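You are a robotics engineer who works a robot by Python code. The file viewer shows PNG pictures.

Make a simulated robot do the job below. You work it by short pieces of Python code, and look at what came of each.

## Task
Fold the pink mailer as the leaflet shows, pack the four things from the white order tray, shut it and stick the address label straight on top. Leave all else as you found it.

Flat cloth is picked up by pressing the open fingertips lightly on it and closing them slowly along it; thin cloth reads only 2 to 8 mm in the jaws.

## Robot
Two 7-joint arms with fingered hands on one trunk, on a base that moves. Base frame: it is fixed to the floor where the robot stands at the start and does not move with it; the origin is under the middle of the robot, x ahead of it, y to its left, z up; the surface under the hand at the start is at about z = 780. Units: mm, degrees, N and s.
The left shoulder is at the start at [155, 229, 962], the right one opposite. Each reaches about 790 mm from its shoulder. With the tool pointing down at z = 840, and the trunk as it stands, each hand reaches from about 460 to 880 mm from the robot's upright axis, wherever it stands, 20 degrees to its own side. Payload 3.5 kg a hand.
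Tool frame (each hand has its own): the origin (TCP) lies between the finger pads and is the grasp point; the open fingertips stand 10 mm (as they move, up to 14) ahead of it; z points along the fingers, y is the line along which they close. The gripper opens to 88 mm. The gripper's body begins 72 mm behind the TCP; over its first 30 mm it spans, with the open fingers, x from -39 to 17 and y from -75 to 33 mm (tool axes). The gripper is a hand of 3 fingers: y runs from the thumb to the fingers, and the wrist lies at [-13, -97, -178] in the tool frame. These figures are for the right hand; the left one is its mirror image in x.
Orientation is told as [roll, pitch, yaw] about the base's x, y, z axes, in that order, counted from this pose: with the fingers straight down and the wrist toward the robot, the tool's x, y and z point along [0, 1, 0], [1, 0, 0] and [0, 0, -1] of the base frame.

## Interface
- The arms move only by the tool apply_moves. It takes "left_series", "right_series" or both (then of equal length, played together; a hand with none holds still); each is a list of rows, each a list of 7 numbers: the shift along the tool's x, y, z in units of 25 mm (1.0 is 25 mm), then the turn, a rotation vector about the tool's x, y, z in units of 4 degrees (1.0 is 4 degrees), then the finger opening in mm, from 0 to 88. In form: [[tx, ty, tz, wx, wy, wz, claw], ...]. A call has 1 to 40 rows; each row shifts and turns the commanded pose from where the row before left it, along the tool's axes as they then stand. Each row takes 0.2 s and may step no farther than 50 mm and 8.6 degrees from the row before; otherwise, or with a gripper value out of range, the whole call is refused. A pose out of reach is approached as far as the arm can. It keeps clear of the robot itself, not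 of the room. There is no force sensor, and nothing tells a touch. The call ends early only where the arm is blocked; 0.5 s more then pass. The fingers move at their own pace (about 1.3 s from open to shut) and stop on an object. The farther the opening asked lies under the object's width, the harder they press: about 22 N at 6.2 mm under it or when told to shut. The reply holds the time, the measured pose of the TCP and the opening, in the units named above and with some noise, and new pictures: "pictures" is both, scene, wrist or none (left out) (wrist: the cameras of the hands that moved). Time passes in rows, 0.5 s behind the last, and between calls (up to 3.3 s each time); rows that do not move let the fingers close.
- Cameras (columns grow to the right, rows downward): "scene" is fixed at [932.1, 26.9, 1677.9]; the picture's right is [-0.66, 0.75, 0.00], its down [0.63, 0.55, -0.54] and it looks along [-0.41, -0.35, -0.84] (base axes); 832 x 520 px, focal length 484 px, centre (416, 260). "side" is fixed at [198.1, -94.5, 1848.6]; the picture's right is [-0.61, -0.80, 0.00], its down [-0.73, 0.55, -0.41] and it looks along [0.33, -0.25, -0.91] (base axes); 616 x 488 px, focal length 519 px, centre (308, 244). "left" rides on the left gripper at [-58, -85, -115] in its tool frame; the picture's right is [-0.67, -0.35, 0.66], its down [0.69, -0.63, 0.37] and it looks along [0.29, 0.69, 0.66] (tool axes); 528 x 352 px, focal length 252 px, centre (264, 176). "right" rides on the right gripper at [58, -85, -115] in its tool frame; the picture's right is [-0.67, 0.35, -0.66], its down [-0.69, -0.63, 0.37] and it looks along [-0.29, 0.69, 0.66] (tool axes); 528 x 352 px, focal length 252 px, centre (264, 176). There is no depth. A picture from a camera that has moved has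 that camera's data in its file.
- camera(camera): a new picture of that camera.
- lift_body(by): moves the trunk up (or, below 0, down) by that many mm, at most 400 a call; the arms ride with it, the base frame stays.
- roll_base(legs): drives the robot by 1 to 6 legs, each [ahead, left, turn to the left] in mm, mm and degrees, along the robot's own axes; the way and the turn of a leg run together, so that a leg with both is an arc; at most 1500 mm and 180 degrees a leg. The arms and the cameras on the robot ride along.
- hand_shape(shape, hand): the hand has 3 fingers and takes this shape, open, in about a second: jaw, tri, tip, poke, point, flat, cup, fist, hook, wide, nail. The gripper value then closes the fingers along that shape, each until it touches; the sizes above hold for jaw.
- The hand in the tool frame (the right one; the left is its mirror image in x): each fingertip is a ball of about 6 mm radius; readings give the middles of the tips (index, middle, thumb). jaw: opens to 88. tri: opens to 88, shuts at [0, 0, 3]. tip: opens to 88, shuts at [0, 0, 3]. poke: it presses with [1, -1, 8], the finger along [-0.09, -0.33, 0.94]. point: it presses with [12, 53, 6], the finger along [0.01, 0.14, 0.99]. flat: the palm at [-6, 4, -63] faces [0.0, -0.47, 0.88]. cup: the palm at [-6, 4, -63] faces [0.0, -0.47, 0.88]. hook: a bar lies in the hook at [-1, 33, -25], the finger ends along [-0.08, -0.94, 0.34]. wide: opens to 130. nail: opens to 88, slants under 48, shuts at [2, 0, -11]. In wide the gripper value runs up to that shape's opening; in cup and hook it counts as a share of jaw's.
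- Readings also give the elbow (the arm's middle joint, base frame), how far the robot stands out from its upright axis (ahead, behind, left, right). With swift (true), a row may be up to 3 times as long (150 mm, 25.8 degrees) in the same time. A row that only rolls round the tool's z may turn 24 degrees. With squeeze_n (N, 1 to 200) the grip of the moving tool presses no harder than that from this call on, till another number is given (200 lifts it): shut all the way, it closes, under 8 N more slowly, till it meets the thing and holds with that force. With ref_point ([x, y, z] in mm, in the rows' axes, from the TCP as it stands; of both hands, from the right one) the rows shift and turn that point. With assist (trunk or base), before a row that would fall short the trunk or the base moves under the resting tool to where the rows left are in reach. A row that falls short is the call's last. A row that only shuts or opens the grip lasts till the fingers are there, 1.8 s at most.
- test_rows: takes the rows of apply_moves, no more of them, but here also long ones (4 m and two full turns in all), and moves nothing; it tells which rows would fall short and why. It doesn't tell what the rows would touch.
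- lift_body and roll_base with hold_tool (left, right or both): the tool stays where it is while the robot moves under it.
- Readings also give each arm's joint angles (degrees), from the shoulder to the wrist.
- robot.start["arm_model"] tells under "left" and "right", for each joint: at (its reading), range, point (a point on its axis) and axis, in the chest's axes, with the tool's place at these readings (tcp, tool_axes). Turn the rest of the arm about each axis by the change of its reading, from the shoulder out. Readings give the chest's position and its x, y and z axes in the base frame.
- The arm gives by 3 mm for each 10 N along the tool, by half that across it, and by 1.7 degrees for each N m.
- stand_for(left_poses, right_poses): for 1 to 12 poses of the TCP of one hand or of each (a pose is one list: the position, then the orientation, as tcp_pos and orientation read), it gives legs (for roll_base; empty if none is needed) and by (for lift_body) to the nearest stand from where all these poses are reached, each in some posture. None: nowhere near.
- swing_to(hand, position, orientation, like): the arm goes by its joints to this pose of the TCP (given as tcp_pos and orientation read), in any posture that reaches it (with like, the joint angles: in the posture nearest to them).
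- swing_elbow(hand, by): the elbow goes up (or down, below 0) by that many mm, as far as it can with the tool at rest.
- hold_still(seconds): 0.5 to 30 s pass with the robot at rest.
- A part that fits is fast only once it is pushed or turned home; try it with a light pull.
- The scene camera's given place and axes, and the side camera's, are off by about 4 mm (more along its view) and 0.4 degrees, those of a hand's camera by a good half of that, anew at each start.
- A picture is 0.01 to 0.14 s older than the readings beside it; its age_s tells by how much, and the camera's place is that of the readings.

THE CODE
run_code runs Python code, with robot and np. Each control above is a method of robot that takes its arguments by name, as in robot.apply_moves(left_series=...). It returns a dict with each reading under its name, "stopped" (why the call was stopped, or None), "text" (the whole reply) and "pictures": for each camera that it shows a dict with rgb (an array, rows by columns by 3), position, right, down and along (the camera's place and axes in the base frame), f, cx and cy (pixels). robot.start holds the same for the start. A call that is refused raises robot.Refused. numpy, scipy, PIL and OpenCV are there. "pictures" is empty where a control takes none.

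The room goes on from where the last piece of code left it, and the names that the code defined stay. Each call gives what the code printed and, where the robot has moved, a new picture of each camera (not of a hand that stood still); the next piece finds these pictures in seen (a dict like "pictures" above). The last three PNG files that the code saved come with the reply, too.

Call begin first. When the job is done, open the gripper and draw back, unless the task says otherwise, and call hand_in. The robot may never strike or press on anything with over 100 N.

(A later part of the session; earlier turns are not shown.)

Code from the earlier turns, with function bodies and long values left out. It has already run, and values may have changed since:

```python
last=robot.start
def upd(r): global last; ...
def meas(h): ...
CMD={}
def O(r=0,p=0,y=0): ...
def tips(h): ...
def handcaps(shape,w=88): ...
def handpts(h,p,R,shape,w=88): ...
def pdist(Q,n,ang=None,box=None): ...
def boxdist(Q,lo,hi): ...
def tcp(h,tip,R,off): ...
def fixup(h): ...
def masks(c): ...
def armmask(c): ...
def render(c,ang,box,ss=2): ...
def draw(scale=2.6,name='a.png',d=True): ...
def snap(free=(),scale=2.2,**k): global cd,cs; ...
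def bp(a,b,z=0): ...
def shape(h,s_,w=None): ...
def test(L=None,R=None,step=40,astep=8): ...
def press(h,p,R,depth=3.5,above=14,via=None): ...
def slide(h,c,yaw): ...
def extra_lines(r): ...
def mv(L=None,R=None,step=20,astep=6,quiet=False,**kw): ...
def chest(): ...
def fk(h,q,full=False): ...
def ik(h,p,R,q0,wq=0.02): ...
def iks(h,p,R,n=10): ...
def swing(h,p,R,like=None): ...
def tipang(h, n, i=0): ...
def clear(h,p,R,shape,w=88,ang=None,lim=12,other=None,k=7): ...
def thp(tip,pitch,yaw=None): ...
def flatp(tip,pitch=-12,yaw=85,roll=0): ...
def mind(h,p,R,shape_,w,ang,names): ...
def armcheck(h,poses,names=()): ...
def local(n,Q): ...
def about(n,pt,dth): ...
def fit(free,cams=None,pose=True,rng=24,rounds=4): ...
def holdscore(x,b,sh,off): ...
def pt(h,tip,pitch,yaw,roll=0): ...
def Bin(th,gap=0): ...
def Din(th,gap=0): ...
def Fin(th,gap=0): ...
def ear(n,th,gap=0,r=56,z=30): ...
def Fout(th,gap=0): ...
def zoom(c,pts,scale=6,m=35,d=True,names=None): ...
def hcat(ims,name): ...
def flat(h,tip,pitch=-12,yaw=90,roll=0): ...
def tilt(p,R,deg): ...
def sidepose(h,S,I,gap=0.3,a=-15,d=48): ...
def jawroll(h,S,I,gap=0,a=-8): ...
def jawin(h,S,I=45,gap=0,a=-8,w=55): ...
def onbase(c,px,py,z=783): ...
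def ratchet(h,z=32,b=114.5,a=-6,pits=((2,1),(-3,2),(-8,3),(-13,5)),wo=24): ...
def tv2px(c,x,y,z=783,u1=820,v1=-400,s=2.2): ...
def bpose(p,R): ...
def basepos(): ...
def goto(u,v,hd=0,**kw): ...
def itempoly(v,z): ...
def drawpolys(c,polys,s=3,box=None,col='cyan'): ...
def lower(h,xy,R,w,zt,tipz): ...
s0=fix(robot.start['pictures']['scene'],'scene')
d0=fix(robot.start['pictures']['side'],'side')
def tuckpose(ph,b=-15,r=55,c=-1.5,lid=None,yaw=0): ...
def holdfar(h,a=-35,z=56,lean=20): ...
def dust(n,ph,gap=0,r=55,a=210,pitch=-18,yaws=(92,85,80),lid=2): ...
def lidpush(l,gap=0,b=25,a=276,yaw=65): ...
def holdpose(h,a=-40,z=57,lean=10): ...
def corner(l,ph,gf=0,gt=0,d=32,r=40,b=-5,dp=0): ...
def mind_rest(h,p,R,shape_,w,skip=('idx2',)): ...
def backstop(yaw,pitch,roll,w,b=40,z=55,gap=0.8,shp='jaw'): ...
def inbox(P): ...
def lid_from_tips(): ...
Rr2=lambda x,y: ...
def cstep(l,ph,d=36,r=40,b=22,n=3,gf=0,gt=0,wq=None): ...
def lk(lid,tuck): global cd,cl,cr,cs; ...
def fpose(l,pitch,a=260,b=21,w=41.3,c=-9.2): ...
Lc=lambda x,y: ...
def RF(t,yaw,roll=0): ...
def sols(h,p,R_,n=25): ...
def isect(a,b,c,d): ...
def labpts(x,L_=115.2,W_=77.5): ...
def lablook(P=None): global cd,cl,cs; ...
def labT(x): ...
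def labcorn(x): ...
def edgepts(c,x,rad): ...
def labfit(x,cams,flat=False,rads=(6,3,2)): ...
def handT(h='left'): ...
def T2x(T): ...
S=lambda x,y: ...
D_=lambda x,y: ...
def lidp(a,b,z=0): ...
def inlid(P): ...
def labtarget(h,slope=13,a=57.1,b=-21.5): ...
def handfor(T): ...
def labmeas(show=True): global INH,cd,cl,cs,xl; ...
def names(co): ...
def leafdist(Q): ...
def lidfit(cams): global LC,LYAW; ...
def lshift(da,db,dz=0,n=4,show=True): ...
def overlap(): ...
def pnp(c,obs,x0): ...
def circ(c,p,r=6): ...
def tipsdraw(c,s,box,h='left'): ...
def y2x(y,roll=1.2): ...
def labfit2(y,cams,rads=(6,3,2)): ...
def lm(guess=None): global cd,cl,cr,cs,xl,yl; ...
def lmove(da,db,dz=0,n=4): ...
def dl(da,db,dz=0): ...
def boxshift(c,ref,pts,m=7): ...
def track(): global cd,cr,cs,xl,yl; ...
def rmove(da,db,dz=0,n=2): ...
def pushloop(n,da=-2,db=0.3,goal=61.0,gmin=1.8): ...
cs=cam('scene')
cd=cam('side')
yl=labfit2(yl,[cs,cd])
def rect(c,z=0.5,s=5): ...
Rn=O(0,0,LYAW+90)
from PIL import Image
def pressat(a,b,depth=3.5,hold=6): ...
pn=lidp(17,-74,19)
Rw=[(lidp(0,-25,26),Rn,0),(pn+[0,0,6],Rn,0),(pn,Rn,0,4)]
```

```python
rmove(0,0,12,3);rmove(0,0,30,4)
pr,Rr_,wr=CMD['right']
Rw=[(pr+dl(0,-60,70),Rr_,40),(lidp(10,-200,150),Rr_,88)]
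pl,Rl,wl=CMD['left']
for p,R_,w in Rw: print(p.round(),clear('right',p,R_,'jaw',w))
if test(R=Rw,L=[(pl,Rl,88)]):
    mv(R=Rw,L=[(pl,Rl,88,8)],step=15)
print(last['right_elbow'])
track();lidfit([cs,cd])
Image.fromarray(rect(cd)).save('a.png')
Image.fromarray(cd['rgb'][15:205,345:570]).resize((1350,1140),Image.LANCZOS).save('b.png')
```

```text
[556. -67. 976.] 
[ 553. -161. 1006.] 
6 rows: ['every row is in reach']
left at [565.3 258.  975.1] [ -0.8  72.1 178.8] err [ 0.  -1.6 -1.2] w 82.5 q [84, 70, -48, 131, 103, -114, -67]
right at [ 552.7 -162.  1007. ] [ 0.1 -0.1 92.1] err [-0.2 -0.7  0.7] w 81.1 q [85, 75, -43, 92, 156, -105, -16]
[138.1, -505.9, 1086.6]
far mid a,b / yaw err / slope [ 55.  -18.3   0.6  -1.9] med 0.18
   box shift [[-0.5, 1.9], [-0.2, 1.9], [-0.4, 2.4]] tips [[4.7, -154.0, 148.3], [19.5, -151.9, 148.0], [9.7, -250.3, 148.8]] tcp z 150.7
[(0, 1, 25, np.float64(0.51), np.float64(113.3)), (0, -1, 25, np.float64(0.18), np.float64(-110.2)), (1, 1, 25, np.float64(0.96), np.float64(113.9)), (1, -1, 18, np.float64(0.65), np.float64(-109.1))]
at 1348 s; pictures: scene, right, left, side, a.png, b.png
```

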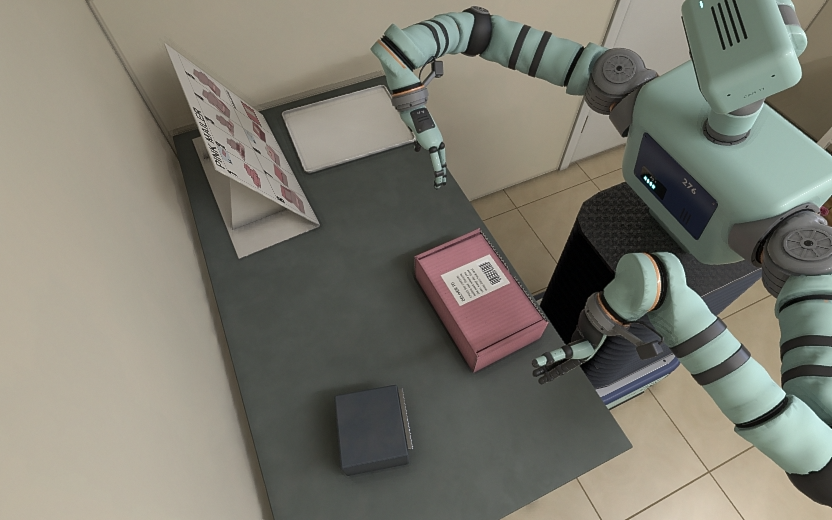

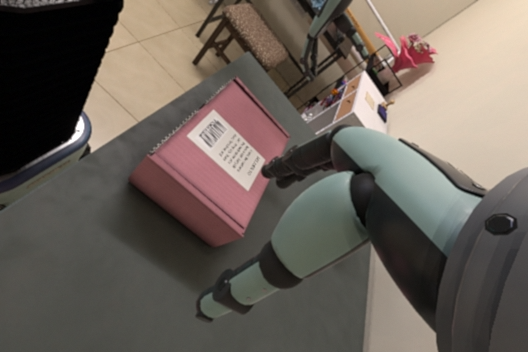

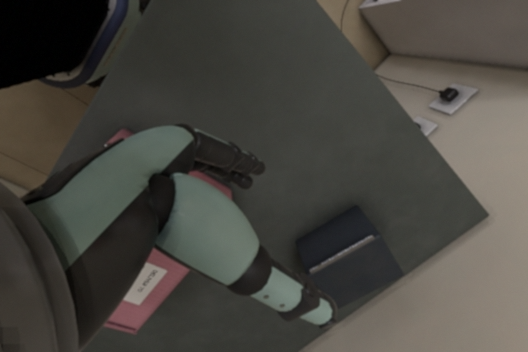

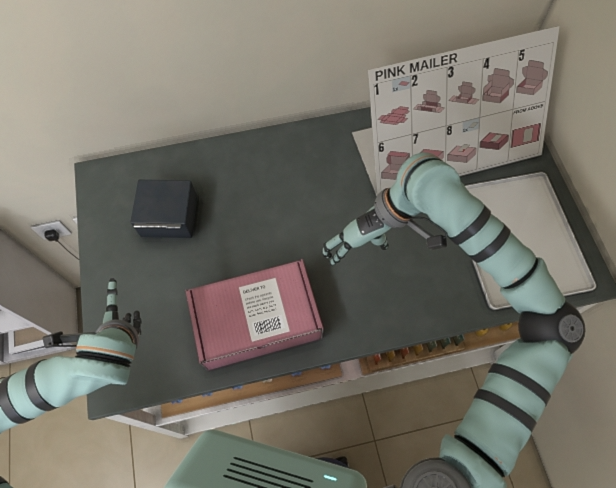

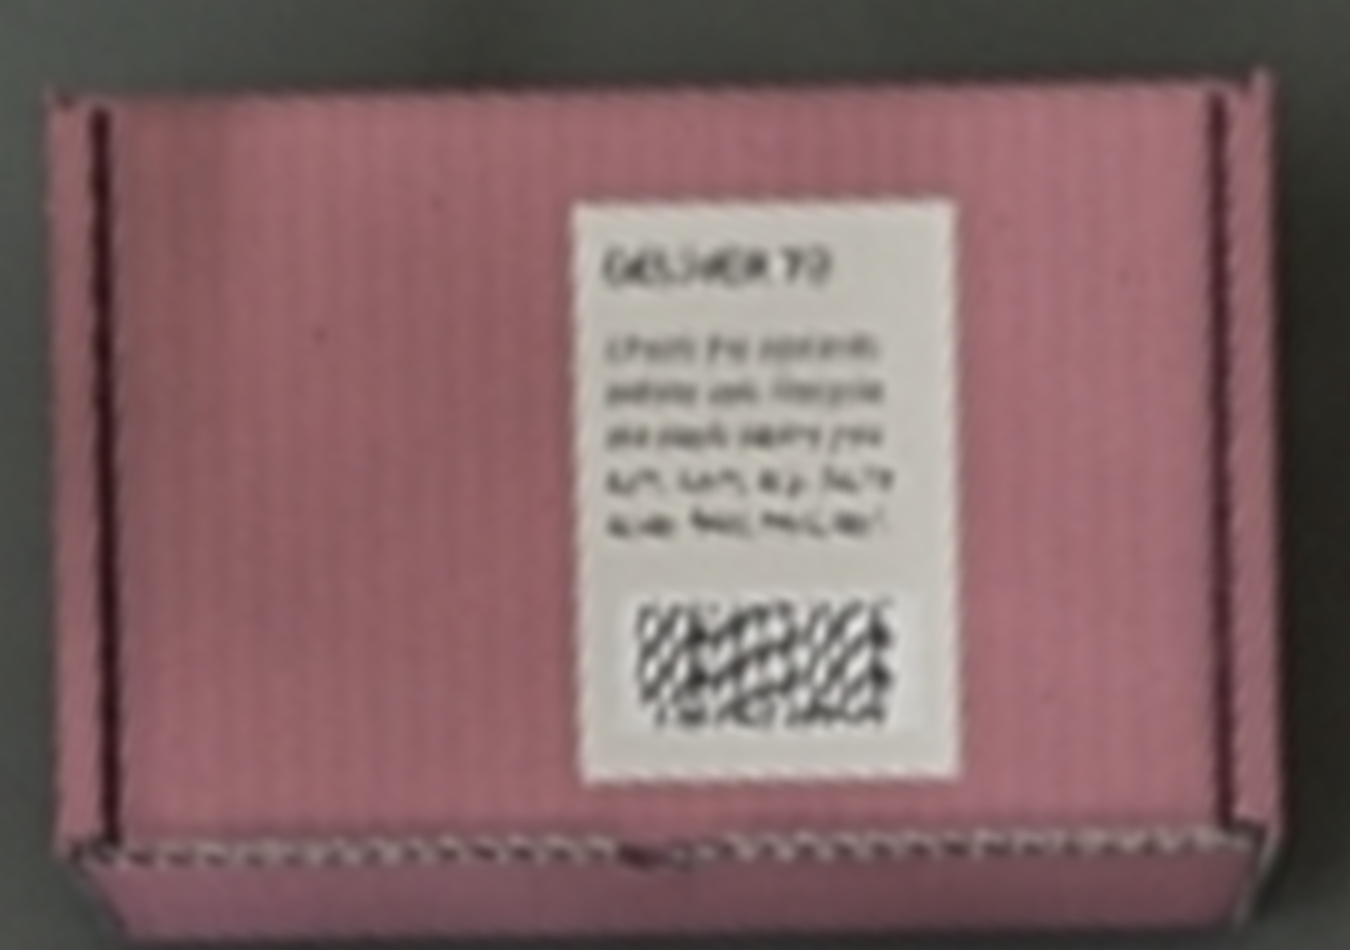

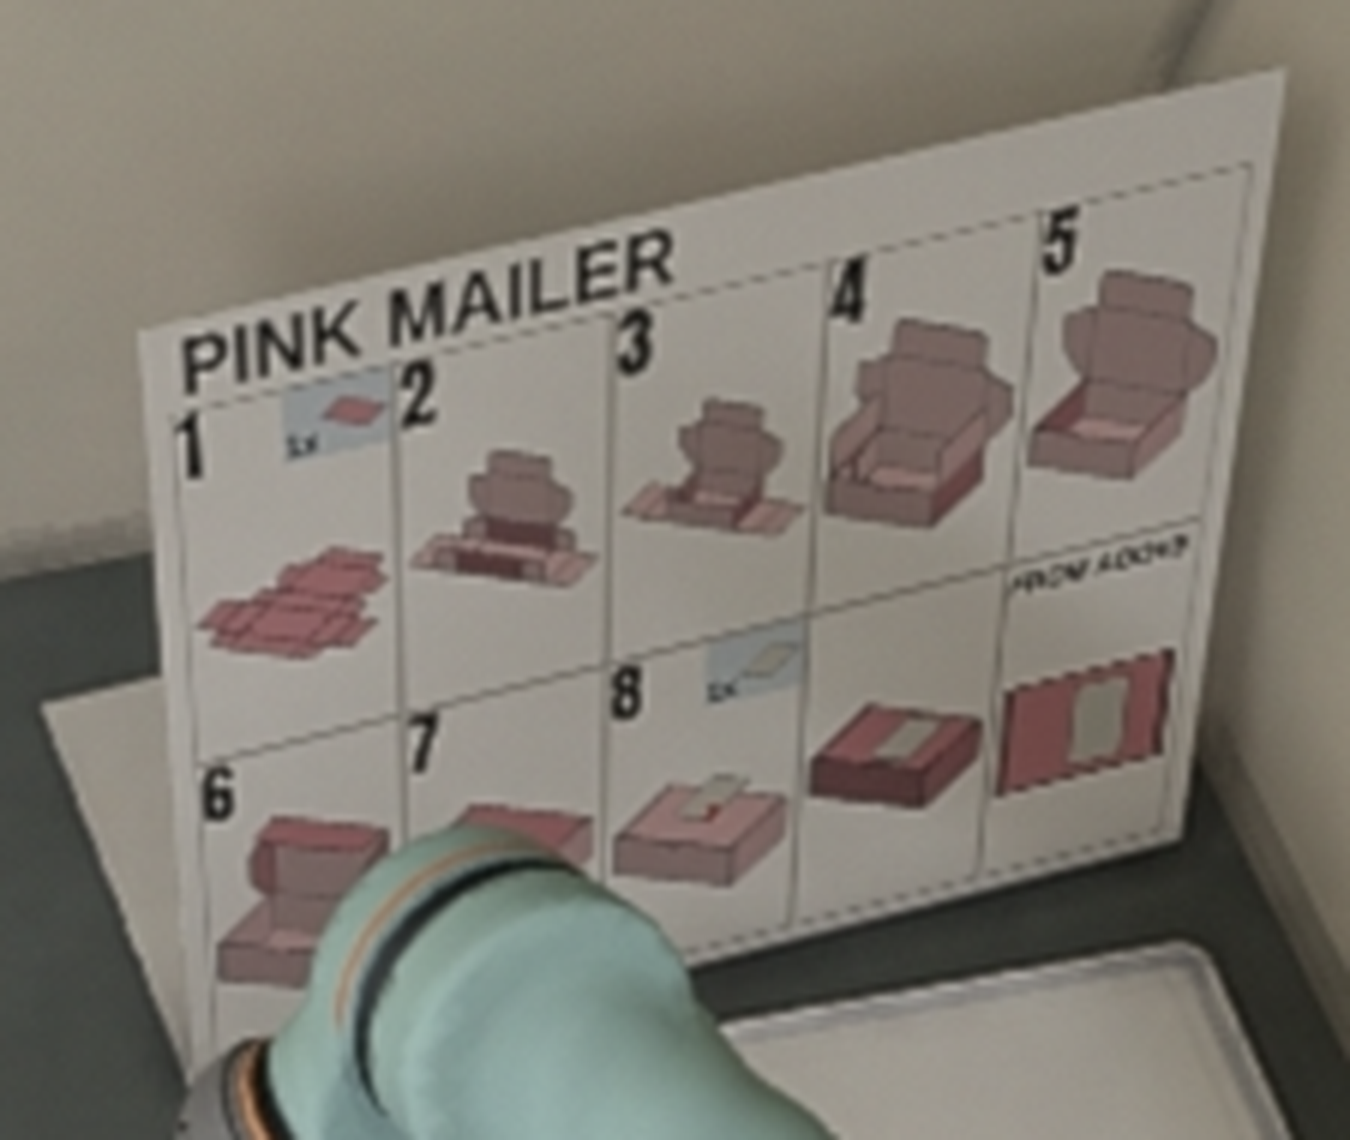

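```python
pr,Rr_,wr=CMD['right']
Rw=[(np.array([500,-150,1030.]),O(0,0,70),88)]
if test(R=Rw): mv(R=Rw,step=15)
upd(robot.hold_still(seconds=10))
track()
def rgb(x): return x['rgb'] if isinstance(x,dict) else x
A=np.hstack([rgb(s0)[30:500,150:650],cs['rgb'][30:500,150:650]])
Image.fromarray(A).resize((A.shape[1]*2,A.shape[0]*2),Image.LANCZOS).save('a.png')
Bm=((rgb(d0).astype(float)+cd['rgb'])/2).astype(np.uint8)
Image.fromarray(Bm).resize((1540,1220),Image.LANCZOS).save('b.png')
Bm=((rgb(s0).astype(float)+cs['rgb'])/2).astype(np.uint8)[30:500,150:650]
Image.fromarray(Bm).resize((1250,1175),Image.LANCZOS).save('c.png')
print(last['text'])
```

```text
3 rows: ['every row is in reach']
right at [ 498.6 -150.5 1030.8] [-0.4 -0.2 69.8] err [-1.4 -0.5  0.8] w 81.1 q [83, 89, -40, 113, 145, -86, 5]
far mid a,b / yaw err / slope [ 55.  -18.3   0.6  -1.9] med 0.18
   box shift [[-0.4, 1.9], [-0.2, 1.9], [-0.4, 2.4]] tips [[-29.3, -140.6, 171.9], [-15.7, -145.7, 172.0], [-61.9, -233.0, 172.6]] tcp z 174.6
time: 1360.9
left_tcp_pos: [621.5, -1.8, 975.1]
left_orientation: [-0.8, 72.1, 154.2]
left_width: 82.5
left_shape: jaw
left_fingertips: [[-4.3, 49.1, 1.3], [9.8, 50.1, 4.7], [-0.1, -49.9, 1.3]]
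left_joint angles: [83.7, 70.2, -48.4, 131.1, 102.8, -113.5, -67.0]
left_elbow: [529.6, 323.7, 1069.7]
right_tcp_pos: [390.6, -345.5, 1030.9]
right_orientation: [-0.3, -0.2, 45.2]
right_width: 81.1
right_shape: jaw
right_fingertips: [[5.1, 48.3, 2.8], [-9.5, 48.8, 2.8], [-0.2, -49.6, 1.8]]
right_joint angles: [82.9, 88.4, -40.0, 113.0, 145.2, -86.1, 5.0]
right_elbow: [72.7, -511.9, 1114.0]
trunk travel left (down, up): [-141.0, 314.0]
robot x, y, heading: [55.3, 44.9, -24.3]
stands out: [561.0, 248.0, 520.0, 566.0]
chest position: [99.2, 22.7, 1055.6]
chest axes: [[0.8797, -0.3982, -0.2601], [0.4124, 0.911, 0.0004], [0.2368, -0.1076, 0.9656]]
at 1361 s; pictures: scene, right, side, a.png, b.png, c.png
```

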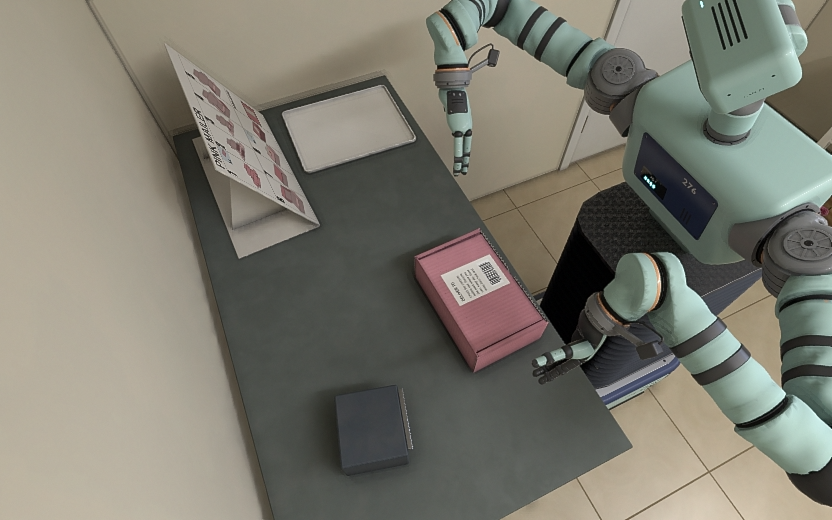

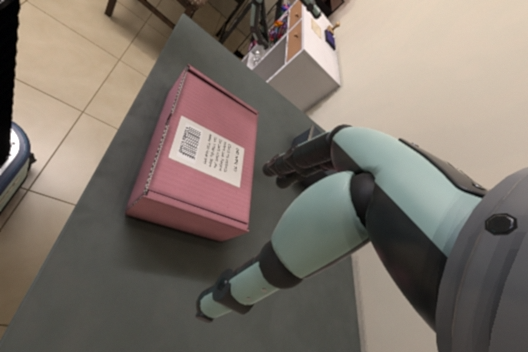

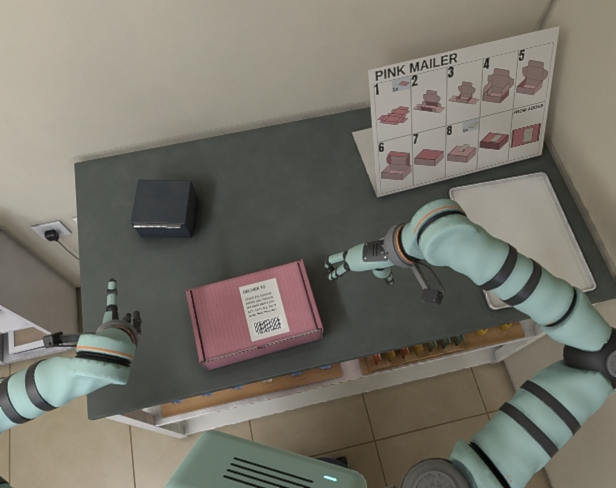

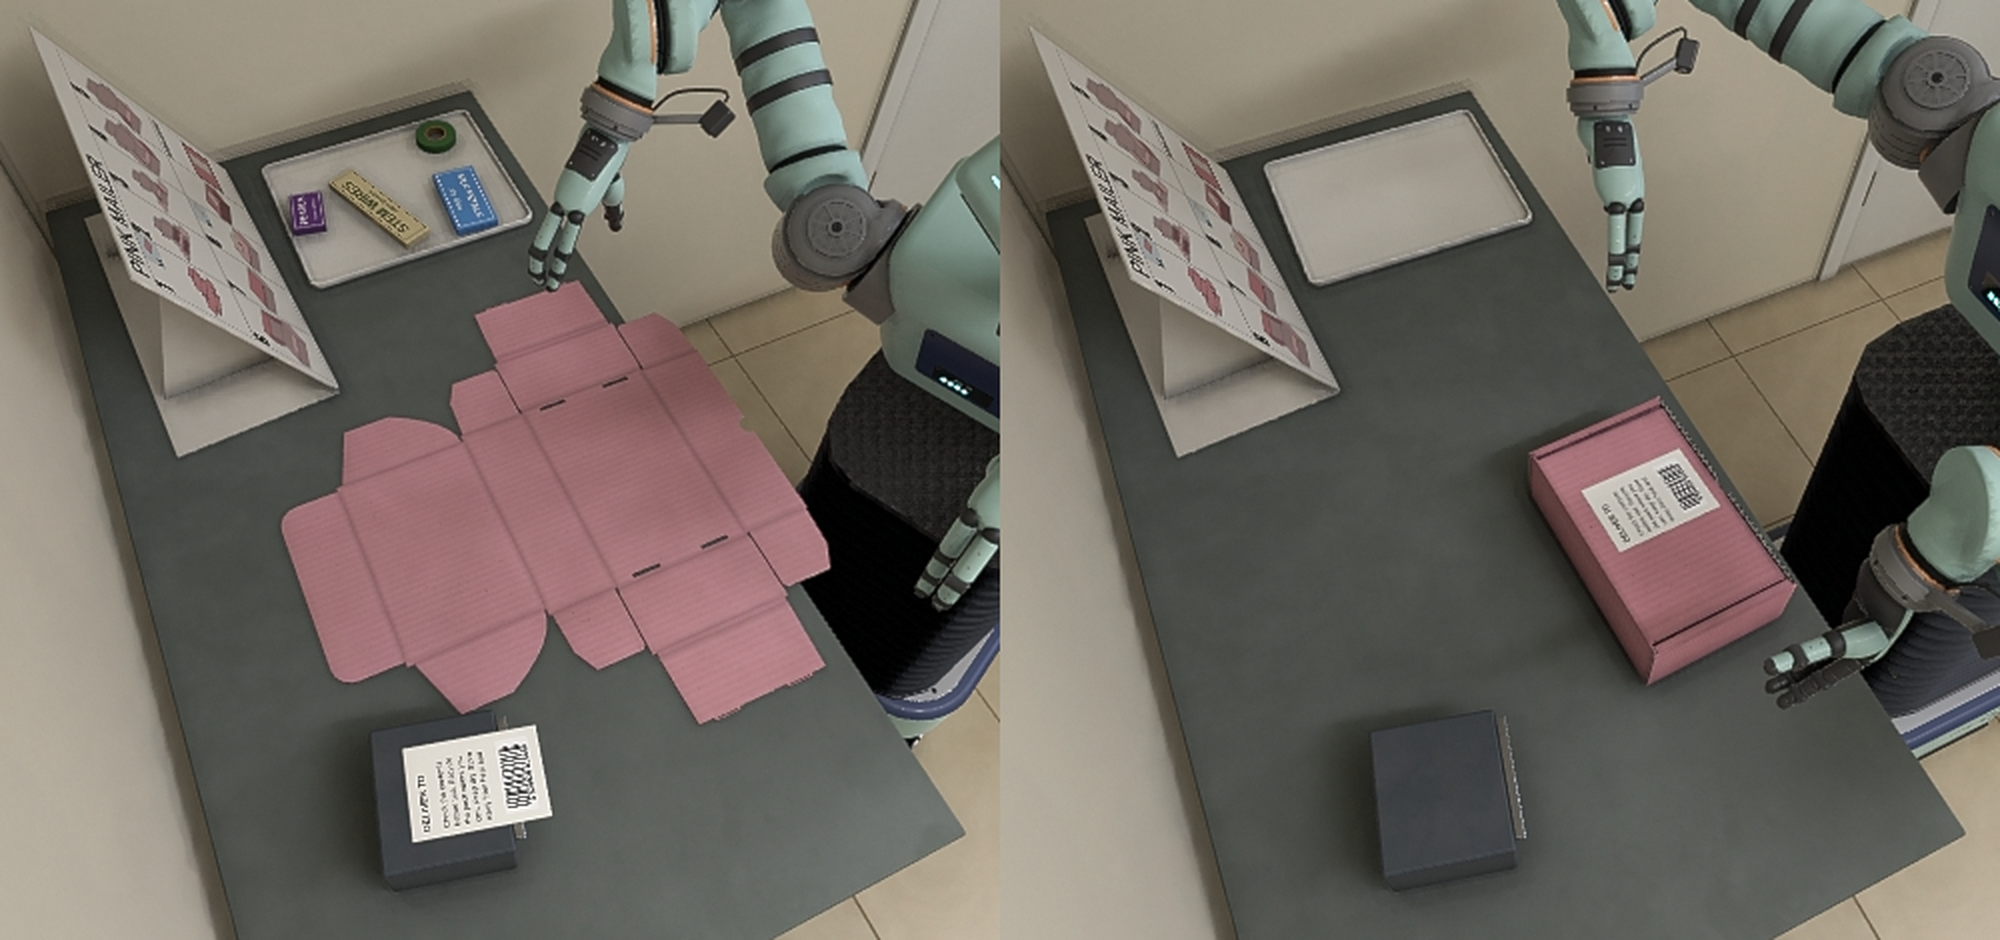

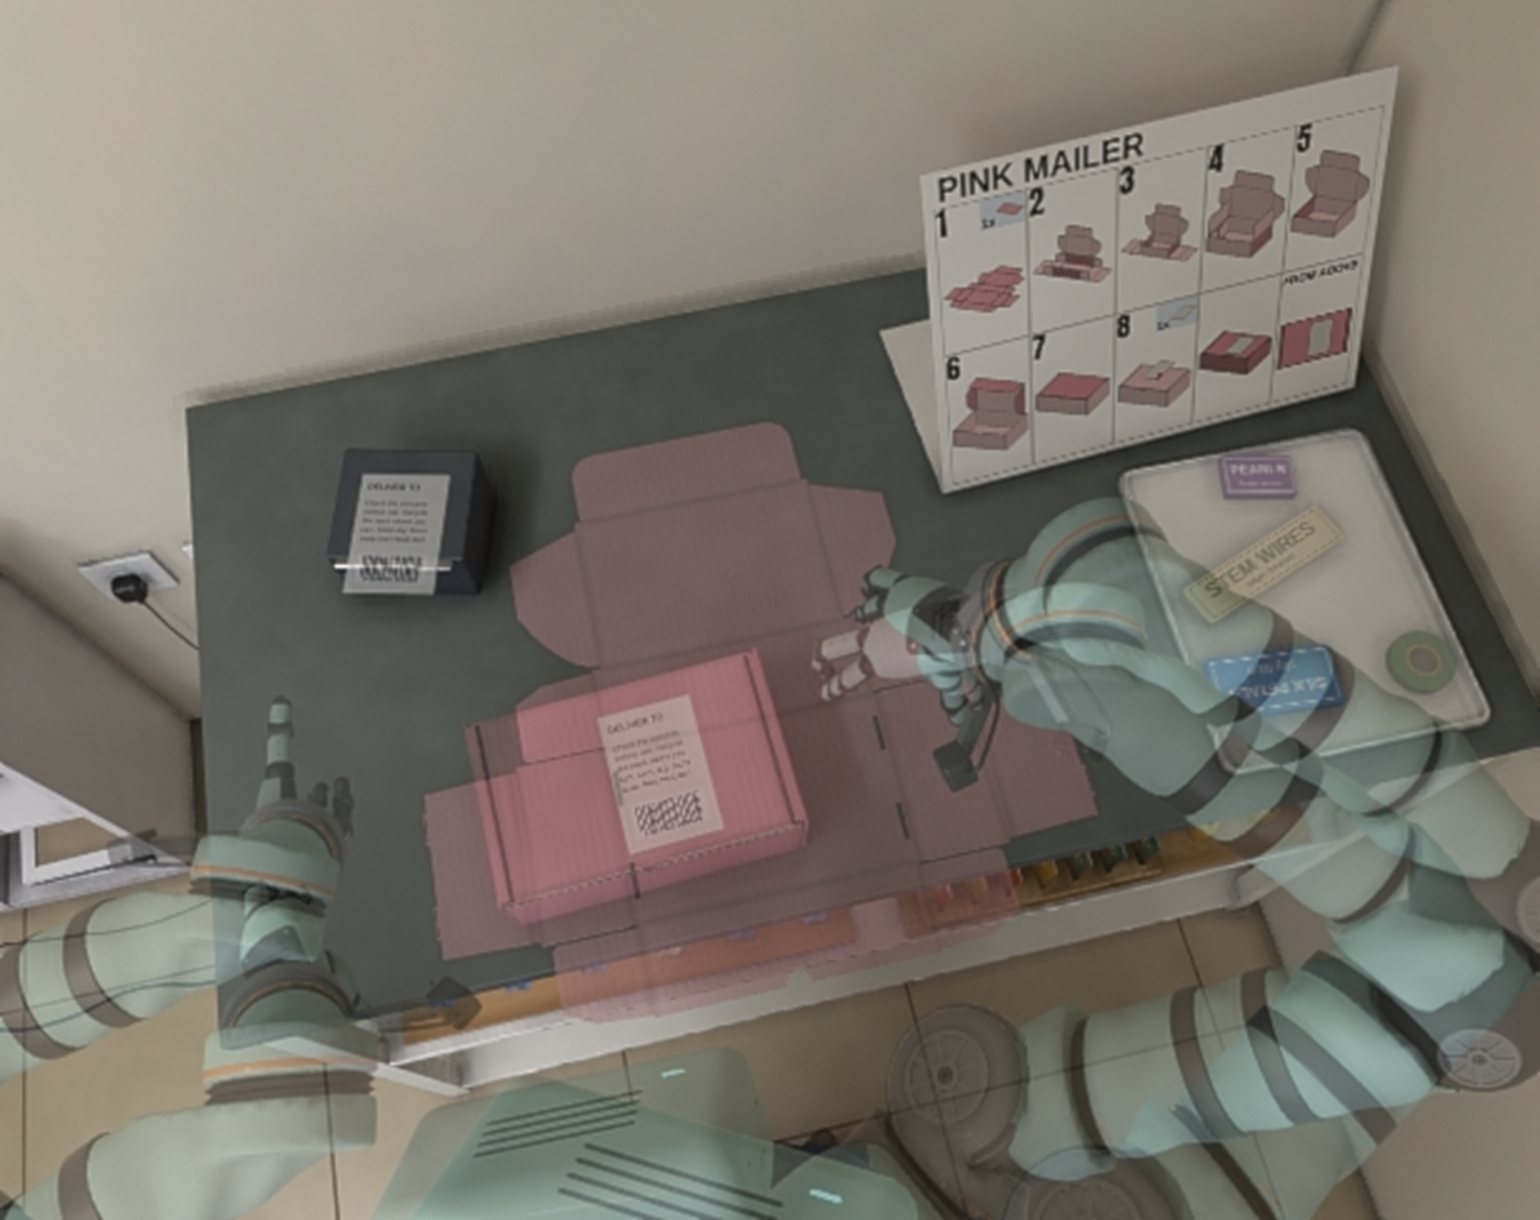

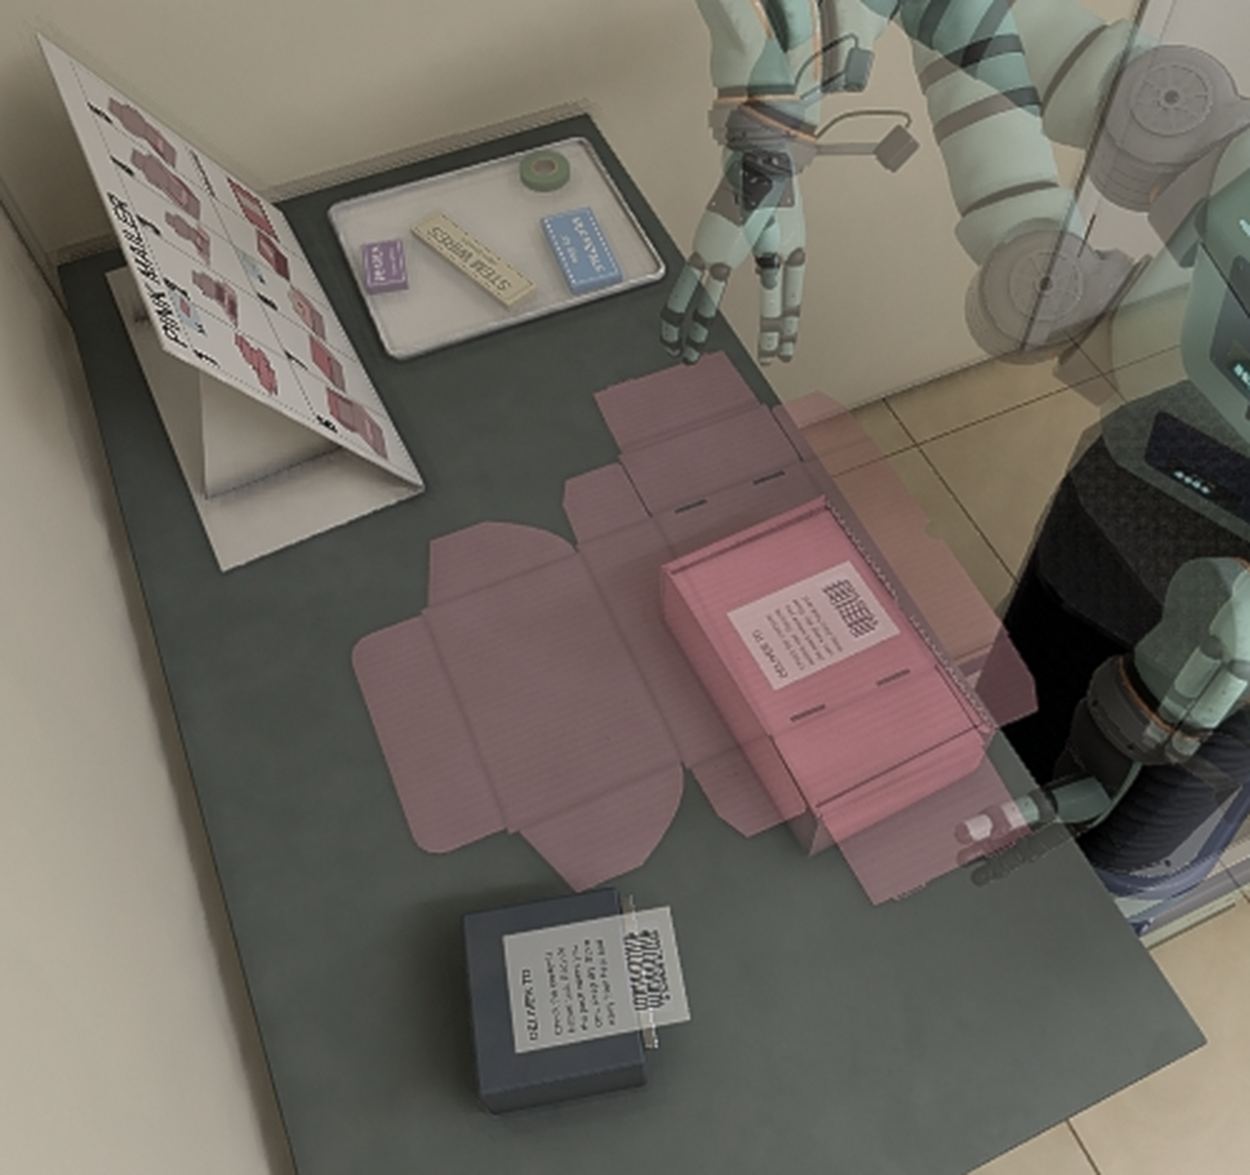

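Request:
hand_in()

```text
Handed in.
```

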